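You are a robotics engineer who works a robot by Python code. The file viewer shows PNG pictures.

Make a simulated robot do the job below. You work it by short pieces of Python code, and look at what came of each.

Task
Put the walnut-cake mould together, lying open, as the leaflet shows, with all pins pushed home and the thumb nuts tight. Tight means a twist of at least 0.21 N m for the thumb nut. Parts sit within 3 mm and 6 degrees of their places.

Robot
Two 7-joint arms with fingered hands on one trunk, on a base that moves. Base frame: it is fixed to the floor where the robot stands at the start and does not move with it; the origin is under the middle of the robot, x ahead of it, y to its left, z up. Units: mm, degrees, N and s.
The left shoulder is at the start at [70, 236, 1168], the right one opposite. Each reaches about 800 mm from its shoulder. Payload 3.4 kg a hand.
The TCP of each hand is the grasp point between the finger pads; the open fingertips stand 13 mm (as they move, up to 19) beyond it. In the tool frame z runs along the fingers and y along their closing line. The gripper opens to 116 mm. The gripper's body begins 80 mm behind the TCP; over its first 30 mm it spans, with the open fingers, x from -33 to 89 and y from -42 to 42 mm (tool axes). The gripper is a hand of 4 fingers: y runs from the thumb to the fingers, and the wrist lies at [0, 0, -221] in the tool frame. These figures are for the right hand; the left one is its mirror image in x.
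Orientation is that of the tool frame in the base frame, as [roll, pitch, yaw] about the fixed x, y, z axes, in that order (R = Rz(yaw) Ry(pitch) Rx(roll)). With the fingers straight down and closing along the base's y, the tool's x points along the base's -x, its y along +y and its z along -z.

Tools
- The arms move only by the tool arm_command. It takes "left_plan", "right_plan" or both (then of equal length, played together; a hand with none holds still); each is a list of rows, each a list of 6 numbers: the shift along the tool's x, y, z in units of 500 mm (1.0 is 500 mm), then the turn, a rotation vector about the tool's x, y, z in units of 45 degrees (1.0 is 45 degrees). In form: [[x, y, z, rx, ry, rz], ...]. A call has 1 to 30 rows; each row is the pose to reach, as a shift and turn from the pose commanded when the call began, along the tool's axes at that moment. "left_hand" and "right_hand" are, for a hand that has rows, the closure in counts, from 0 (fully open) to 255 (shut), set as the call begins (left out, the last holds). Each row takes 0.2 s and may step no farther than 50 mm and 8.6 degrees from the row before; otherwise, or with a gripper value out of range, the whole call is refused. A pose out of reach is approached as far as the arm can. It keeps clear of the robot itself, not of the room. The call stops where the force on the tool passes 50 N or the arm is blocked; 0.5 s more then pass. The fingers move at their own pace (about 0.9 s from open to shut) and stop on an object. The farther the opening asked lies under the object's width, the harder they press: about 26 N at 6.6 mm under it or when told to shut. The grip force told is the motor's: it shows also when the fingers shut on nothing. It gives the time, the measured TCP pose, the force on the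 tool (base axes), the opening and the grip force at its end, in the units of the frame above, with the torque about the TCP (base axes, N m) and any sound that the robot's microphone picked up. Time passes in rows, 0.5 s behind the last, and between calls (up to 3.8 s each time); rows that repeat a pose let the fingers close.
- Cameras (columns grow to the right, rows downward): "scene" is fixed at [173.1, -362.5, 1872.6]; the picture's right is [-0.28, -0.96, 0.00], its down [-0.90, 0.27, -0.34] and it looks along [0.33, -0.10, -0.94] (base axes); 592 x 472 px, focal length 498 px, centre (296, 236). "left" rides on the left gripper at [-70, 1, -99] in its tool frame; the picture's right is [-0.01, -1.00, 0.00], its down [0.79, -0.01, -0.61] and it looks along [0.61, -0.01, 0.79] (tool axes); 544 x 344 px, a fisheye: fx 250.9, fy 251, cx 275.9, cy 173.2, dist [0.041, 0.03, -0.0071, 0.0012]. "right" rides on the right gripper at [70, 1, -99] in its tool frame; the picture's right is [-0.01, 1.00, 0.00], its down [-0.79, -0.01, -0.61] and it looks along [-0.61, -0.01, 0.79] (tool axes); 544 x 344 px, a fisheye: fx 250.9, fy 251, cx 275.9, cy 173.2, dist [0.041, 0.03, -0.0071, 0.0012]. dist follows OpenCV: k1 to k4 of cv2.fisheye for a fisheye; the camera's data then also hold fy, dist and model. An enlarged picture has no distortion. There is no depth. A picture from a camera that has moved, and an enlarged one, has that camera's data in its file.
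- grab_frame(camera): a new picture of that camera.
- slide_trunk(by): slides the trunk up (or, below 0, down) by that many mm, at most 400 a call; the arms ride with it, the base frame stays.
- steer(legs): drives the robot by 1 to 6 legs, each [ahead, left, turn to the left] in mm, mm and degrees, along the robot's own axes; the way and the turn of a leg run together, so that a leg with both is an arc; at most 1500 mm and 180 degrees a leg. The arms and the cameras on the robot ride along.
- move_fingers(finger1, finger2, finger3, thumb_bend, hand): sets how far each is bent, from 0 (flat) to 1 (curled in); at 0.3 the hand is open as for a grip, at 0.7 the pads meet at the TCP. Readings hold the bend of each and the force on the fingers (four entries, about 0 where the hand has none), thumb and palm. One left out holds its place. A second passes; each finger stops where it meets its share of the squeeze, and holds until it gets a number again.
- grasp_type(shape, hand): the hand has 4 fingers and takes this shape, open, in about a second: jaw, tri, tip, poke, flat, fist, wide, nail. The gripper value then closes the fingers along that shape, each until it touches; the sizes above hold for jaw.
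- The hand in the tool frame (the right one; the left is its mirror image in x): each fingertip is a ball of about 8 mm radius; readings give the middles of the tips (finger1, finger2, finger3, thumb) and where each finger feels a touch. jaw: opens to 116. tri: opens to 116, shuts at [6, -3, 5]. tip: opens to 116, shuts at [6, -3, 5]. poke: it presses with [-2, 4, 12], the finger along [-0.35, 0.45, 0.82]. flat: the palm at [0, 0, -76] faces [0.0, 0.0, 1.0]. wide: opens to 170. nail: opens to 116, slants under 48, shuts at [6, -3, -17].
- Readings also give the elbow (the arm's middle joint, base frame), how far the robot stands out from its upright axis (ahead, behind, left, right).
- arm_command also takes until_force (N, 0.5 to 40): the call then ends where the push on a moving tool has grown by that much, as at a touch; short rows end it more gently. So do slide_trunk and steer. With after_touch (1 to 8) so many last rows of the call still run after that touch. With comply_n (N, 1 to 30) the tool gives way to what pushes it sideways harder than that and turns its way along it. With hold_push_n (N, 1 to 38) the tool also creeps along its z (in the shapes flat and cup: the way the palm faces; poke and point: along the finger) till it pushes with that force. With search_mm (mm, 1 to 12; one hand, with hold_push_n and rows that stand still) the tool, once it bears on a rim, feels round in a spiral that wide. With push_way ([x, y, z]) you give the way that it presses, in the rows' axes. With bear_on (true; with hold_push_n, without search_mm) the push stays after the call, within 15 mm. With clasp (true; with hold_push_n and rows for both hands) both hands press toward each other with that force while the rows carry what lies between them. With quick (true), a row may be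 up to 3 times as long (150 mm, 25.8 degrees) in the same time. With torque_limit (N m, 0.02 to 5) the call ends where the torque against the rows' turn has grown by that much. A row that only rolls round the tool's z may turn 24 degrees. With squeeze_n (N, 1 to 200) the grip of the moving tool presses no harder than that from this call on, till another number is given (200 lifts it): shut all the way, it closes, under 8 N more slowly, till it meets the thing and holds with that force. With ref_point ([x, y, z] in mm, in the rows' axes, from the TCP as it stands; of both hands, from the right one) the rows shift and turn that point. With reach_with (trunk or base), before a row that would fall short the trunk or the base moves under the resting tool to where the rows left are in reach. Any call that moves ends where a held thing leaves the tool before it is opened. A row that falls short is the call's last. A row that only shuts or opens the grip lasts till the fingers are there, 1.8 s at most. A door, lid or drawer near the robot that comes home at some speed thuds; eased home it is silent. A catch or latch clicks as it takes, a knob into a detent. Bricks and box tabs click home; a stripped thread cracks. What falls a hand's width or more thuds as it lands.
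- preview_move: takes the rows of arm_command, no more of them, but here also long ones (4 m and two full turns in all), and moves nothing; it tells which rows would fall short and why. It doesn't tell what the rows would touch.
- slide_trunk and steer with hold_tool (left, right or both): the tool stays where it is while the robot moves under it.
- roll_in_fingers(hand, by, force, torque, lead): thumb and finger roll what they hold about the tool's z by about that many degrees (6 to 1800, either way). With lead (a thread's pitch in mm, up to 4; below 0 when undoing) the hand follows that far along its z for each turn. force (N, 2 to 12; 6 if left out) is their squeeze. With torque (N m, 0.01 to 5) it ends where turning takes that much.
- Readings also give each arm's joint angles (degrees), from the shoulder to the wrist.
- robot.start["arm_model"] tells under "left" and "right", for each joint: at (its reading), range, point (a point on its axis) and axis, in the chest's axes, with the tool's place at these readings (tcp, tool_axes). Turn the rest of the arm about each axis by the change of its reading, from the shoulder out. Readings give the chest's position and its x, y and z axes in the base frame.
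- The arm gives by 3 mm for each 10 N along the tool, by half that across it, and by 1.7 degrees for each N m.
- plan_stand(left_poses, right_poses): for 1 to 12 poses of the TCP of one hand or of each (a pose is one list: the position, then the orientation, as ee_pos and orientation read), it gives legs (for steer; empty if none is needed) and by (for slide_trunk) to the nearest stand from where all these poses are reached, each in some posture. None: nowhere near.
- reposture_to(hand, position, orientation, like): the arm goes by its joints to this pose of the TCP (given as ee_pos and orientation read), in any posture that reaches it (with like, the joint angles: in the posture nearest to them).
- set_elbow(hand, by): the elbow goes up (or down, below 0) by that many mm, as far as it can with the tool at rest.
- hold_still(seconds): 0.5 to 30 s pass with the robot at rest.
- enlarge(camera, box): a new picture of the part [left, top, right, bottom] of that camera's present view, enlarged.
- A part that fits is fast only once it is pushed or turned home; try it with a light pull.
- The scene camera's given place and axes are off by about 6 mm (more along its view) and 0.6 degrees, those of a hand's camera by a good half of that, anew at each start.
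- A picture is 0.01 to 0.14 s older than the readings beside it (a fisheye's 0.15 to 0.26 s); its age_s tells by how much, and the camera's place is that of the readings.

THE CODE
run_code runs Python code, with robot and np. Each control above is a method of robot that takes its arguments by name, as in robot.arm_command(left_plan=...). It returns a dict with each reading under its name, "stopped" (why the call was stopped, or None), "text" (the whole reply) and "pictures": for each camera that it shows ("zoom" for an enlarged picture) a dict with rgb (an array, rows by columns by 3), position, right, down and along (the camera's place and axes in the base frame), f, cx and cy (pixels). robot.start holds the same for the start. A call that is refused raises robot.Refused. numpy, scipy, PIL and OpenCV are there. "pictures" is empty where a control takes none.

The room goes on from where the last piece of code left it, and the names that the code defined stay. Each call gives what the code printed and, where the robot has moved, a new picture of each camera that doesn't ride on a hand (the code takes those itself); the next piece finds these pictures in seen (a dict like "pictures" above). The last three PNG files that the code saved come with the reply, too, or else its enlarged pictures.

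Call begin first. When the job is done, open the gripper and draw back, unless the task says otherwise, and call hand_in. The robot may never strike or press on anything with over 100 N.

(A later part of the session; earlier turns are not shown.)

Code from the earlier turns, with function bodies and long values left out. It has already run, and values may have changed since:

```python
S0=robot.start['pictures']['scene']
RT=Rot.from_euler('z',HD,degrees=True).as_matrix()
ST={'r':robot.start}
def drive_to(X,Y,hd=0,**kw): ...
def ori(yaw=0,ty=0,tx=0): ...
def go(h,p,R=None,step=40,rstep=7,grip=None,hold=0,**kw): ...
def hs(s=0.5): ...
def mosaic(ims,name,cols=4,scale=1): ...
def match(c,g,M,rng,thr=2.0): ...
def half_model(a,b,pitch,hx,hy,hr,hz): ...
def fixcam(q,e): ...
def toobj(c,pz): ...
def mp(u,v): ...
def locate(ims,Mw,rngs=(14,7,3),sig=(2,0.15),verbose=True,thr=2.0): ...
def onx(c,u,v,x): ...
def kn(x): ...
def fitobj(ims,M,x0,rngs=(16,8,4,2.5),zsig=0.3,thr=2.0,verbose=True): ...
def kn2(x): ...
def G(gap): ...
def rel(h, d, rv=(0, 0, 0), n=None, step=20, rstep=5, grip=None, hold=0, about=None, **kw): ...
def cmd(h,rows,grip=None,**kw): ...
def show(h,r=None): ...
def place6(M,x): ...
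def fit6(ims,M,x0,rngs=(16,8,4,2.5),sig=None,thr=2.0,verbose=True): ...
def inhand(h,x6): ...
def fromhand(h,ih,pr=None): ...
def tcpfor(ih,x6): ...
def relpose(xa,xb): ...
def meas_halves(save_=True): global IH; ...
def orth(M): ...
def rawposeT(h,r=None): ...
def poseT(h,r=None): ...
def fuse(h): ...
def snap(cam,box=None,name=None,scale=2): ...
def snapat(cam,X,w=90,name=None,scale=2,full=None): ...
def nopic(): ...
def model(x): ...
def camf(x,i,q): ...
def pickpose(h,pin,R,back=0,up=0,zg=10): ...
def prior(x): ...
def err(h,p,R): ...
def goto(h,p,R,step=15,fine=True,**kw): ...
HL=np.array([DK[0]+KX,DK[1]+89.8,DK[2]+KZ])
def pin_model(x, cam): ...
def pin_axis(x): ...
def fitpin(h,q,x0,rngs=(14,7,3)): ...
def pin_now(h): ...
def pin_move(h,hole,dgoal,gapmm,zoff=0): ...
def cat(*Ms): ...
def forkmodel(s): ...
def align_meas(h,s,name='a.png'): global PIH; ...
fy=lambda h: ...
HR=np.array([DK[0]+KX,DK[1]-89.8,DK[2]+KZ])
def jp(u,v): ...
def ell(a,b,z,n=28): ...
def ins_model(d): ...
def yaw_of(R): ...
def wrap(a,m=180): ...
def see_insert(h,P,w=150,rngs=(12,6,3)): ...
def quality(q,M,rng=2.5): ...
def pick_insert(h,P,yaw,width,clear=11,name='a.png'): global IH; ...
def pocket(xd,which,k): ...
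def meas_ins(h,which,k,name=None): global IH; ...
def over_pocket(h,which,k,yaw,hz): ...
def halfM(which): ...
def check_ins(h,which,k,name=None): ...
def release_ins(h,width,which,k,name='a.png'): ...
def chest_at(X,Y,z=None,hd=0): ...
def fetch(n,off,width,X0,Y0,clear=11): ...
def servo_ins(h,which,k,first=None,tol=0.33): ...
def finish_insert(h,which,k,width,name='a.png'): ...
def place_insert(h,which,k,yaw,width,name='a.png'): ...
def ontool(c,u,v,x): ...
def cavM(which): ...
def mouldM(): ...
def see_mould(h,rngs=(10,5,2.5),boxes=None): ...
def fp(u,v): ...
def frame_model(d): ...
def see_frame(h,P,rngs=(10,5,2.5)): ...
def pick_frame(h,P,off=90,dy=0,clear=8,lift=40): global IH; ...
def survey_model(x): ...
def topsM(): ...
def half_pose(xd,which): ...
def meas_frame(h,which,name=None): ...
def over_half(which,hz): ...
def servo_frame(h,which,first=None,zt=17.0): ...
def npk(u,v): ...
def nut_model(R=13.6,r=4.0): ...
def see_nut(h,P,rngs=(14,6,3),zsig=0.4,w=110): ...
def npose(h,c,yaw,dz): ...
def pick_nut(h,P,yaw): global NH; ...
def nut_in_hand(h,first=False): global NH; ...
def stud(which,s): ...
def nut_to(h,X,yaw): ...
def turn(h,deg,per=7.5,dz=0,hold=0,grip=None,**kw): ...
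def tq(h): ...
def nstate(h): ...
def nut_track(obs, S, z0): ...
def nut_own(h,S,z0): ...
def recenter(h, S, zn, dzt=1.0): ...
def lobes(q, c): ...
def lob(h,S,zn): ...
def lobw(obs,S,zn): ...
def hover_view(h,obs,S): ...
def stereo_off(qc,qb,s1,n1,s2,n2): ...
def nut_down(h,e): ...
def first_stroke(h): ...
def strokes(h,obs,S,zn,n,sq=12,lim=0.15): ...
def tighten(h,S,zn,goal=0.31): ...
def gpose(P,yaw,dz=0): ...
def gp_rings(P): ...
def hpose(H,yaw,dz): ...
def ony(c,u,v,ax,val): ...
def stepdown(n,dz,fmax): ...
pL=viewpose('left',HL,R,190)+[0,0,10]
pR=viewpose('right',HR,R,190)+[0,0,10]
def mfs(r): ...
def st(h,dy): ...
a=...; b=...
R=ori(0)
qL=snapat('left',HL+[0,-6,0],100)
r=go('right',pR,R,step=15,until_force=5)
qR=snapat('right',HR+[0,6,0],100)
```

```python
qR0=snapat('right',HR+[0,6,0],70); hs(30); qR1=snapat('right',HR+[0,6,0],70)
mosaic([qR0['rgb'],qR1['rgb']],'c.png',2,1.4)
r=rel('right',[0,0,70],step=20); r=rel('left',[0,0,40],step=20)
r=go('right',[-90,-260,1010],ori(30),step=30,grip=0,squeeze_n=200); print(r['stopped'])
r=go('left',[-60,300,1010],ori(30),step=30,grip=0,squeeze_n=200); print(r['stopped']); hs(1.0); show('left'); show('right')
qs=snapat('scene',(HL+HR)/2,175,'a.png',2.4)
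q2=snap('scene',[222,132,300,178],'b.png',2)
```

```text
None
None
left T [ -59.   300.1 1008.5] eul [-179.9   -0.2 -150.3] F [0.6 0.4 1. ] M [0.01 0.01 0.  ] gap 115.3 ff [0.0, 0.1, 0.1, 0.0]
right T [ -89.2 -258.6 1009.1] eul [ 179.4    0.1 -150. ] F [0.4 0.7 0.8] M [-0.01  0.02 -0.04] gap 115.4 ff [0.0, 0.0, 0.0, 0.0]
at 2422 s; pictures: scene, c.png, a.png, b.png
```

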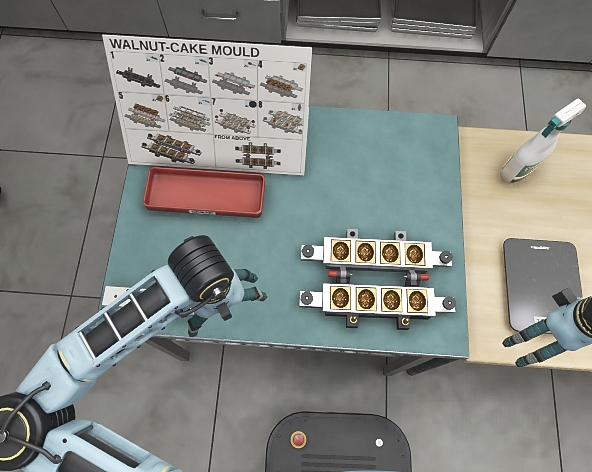

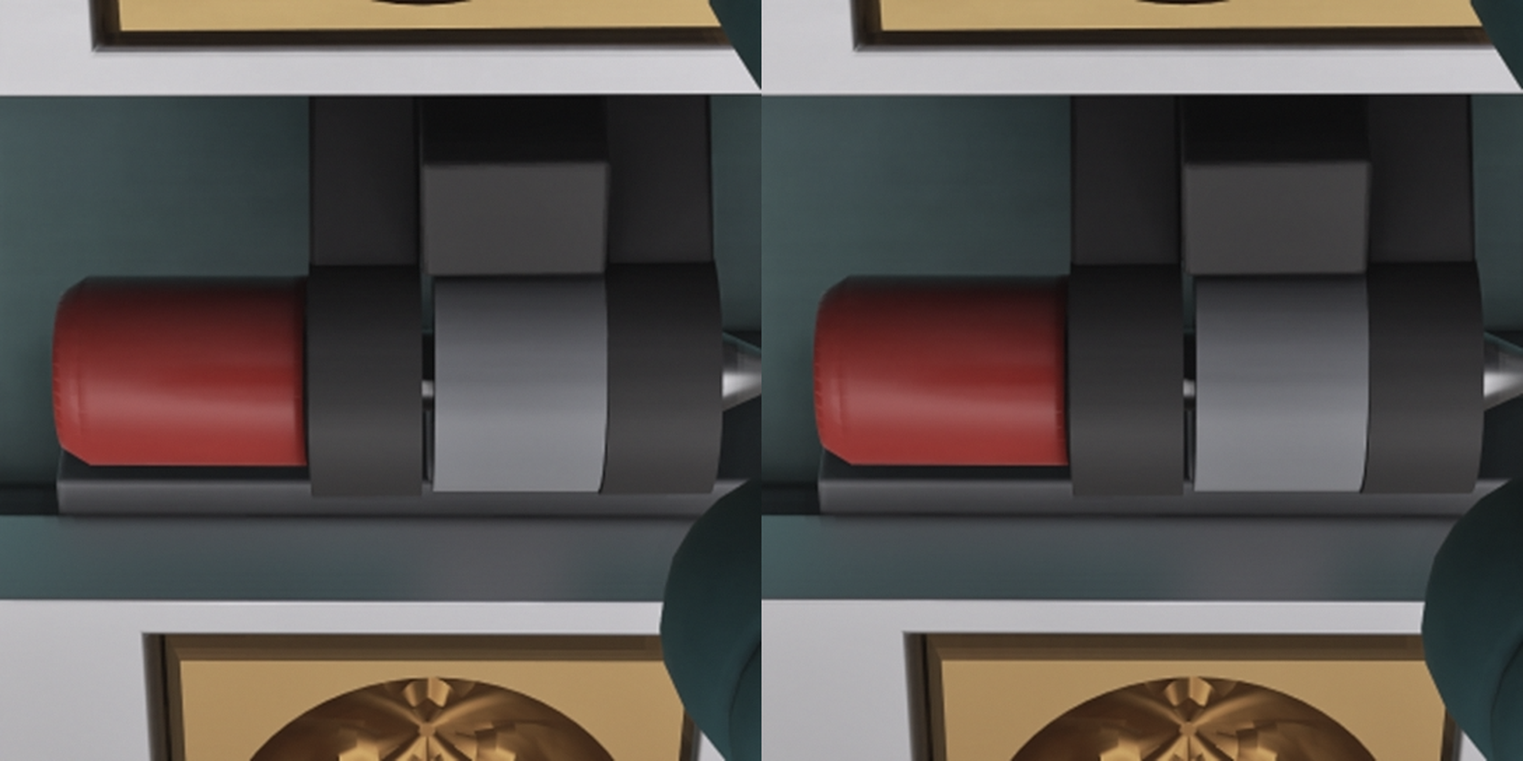

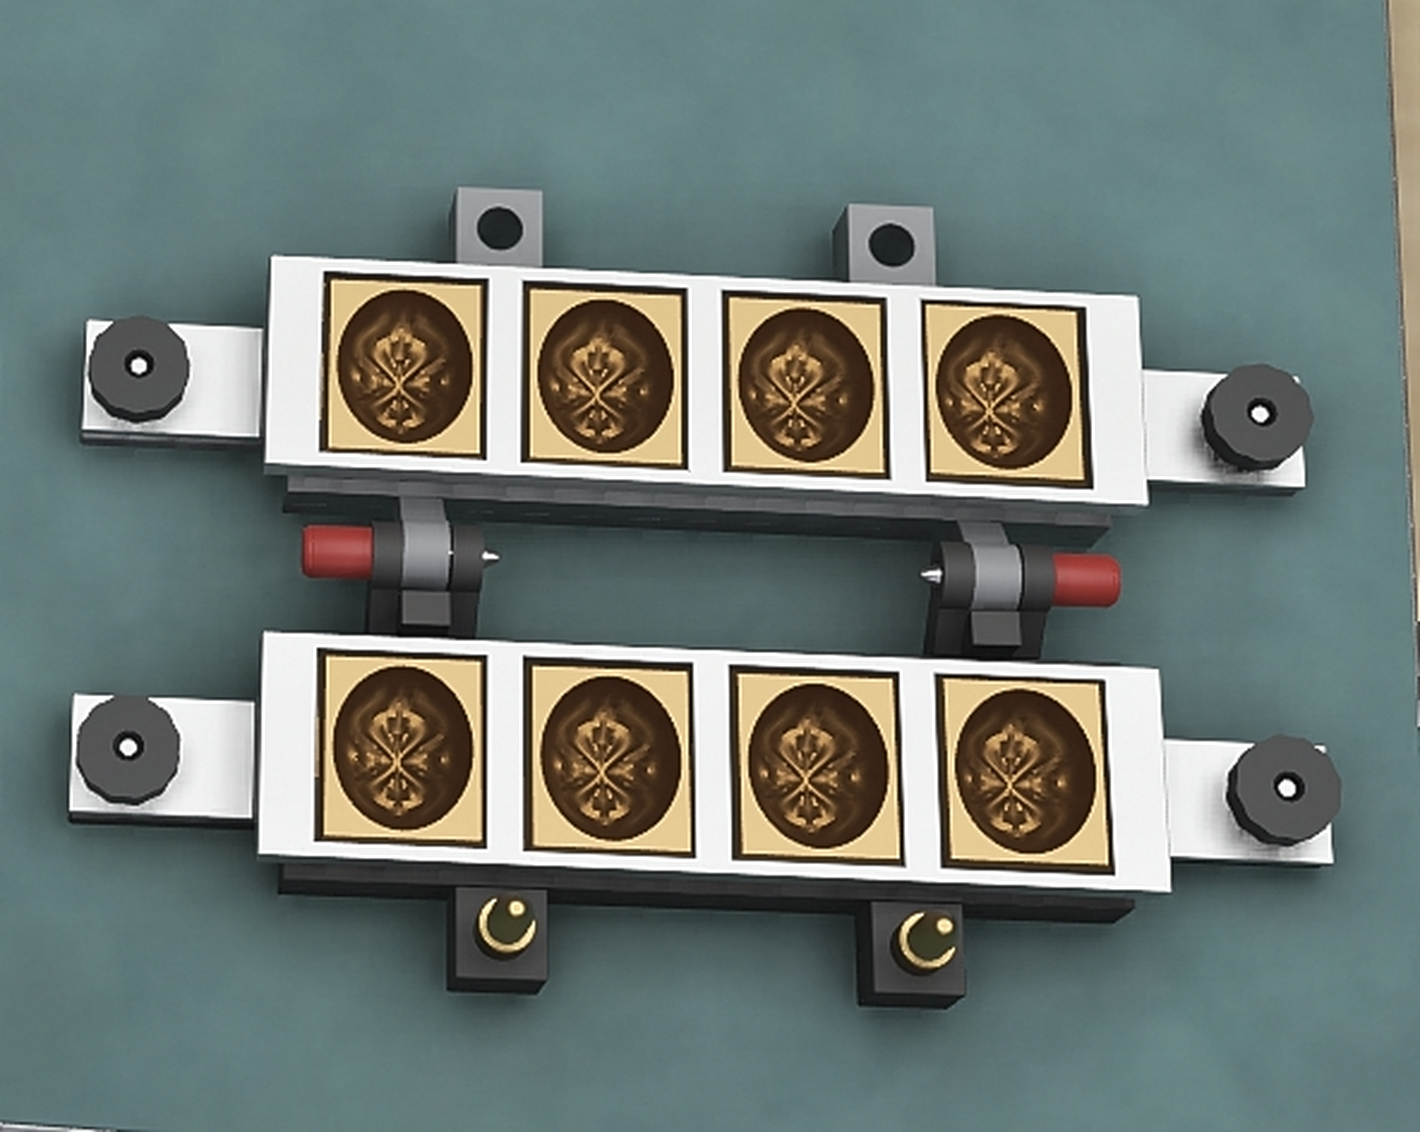

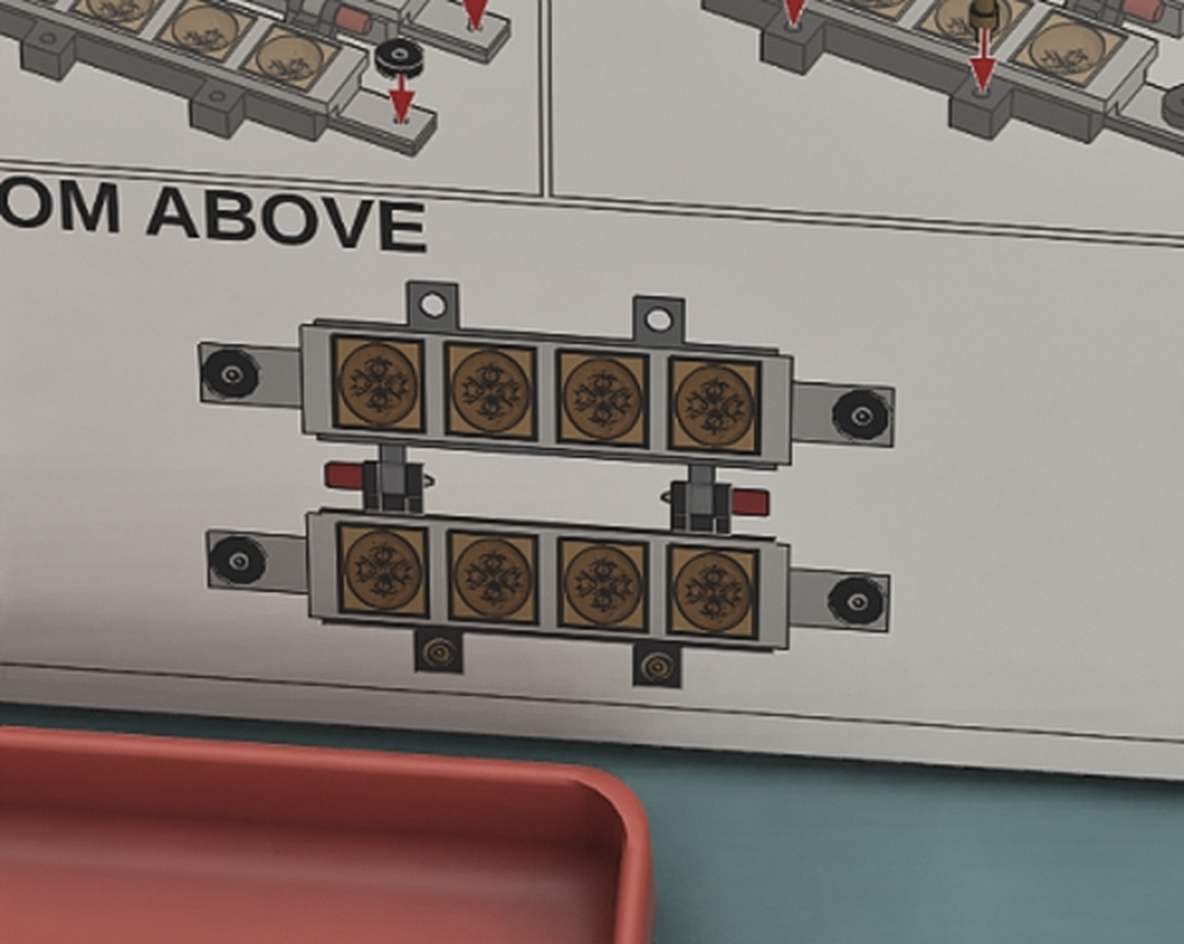

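```python
r=drive_to(-620,30,0); hs(1.0); show('left'); show('right')
qn=snap('scene')
mosaic([S0['rgb'],qn['rgb']],'c.png',2,1.5)
qs=snapat('scene',(HL+HR)/2,175,'a.png',2)
```

```text
base (array([-620.74,   31.37]), 0.09999999999999787) None
left T [-241.   300.3 1007.9] eul [-179.9   -0.2 -150.3] F [ 0.3 -0.8 -0.3] M [-0.03  0.01  0.01] gap 115.3 ff [0.0, 0.0, 0.0, 0.1]
right T [-271.9 -260.4 1009.2] eul [ 179.4    0.1 -149.9] F [ 0.1 -0.5  0.5] M [-0.02 -0.03 -0.01] gap 115.4 ff [0.1, 0.0, 0.1, 0.0]
at 2425 s; pictures: scene, c.png, a.png
```

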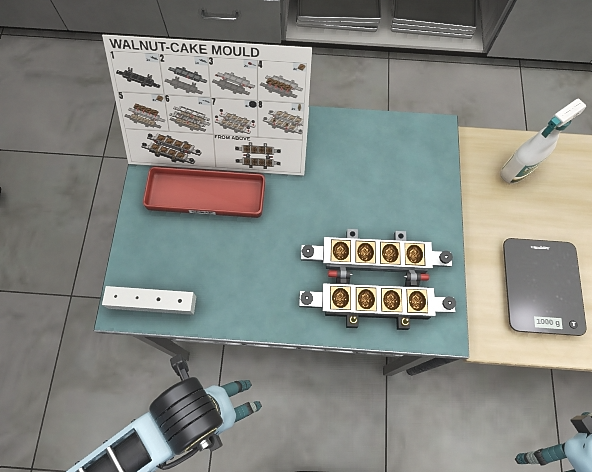

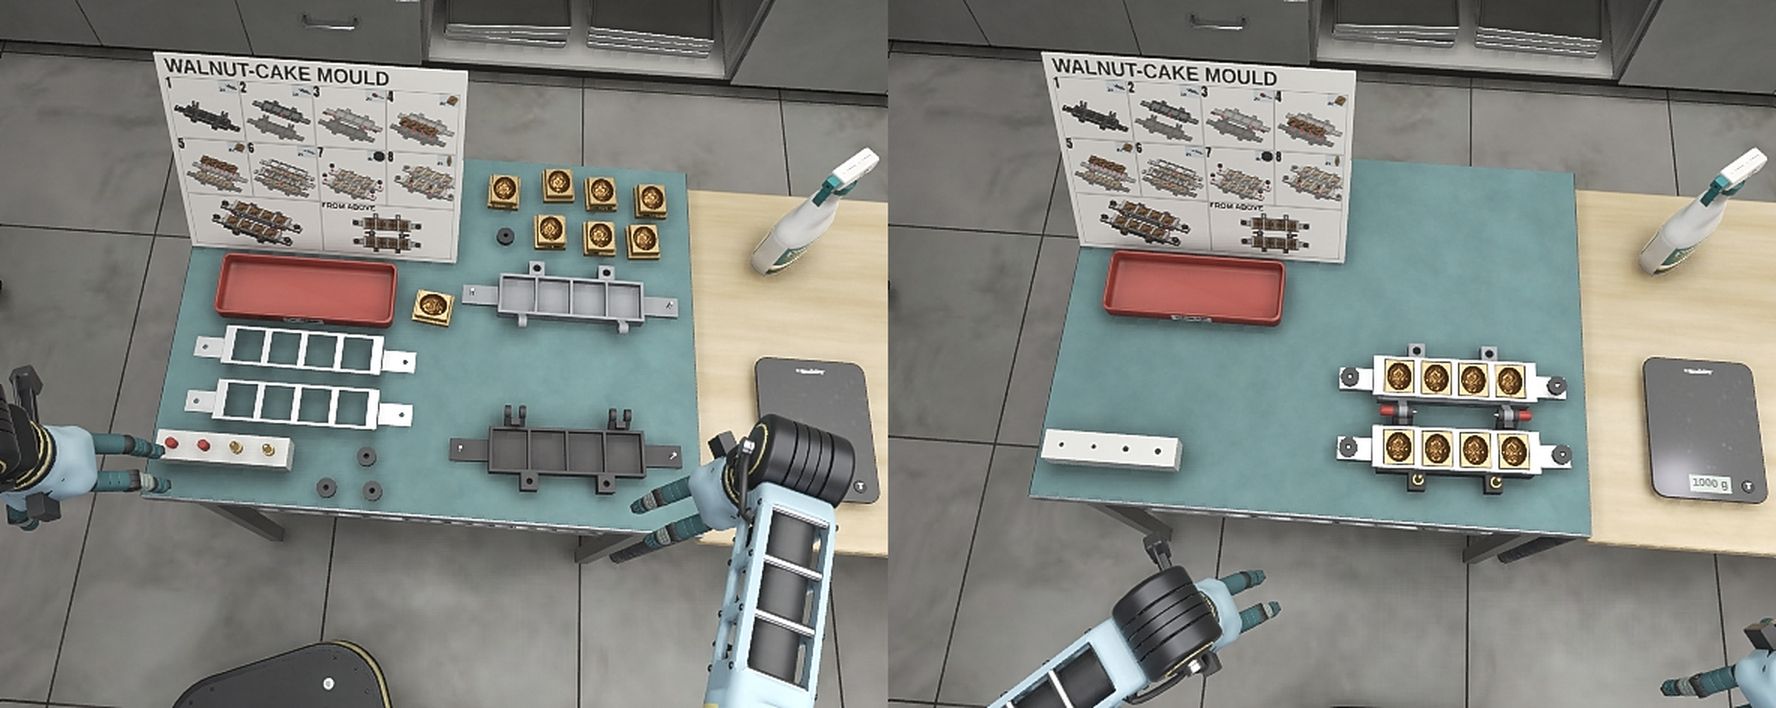

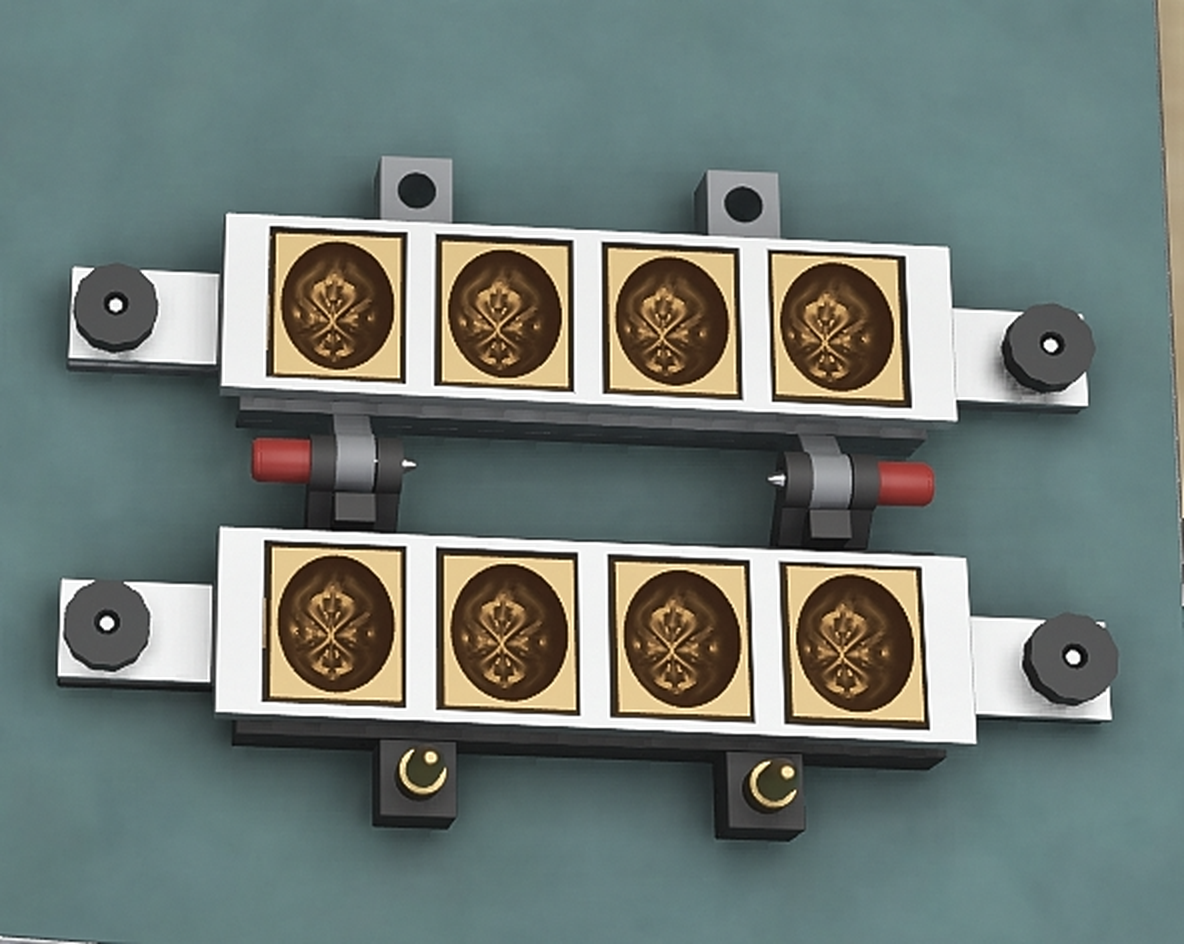

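Request:
hand_in()

```text
Handed in.
```

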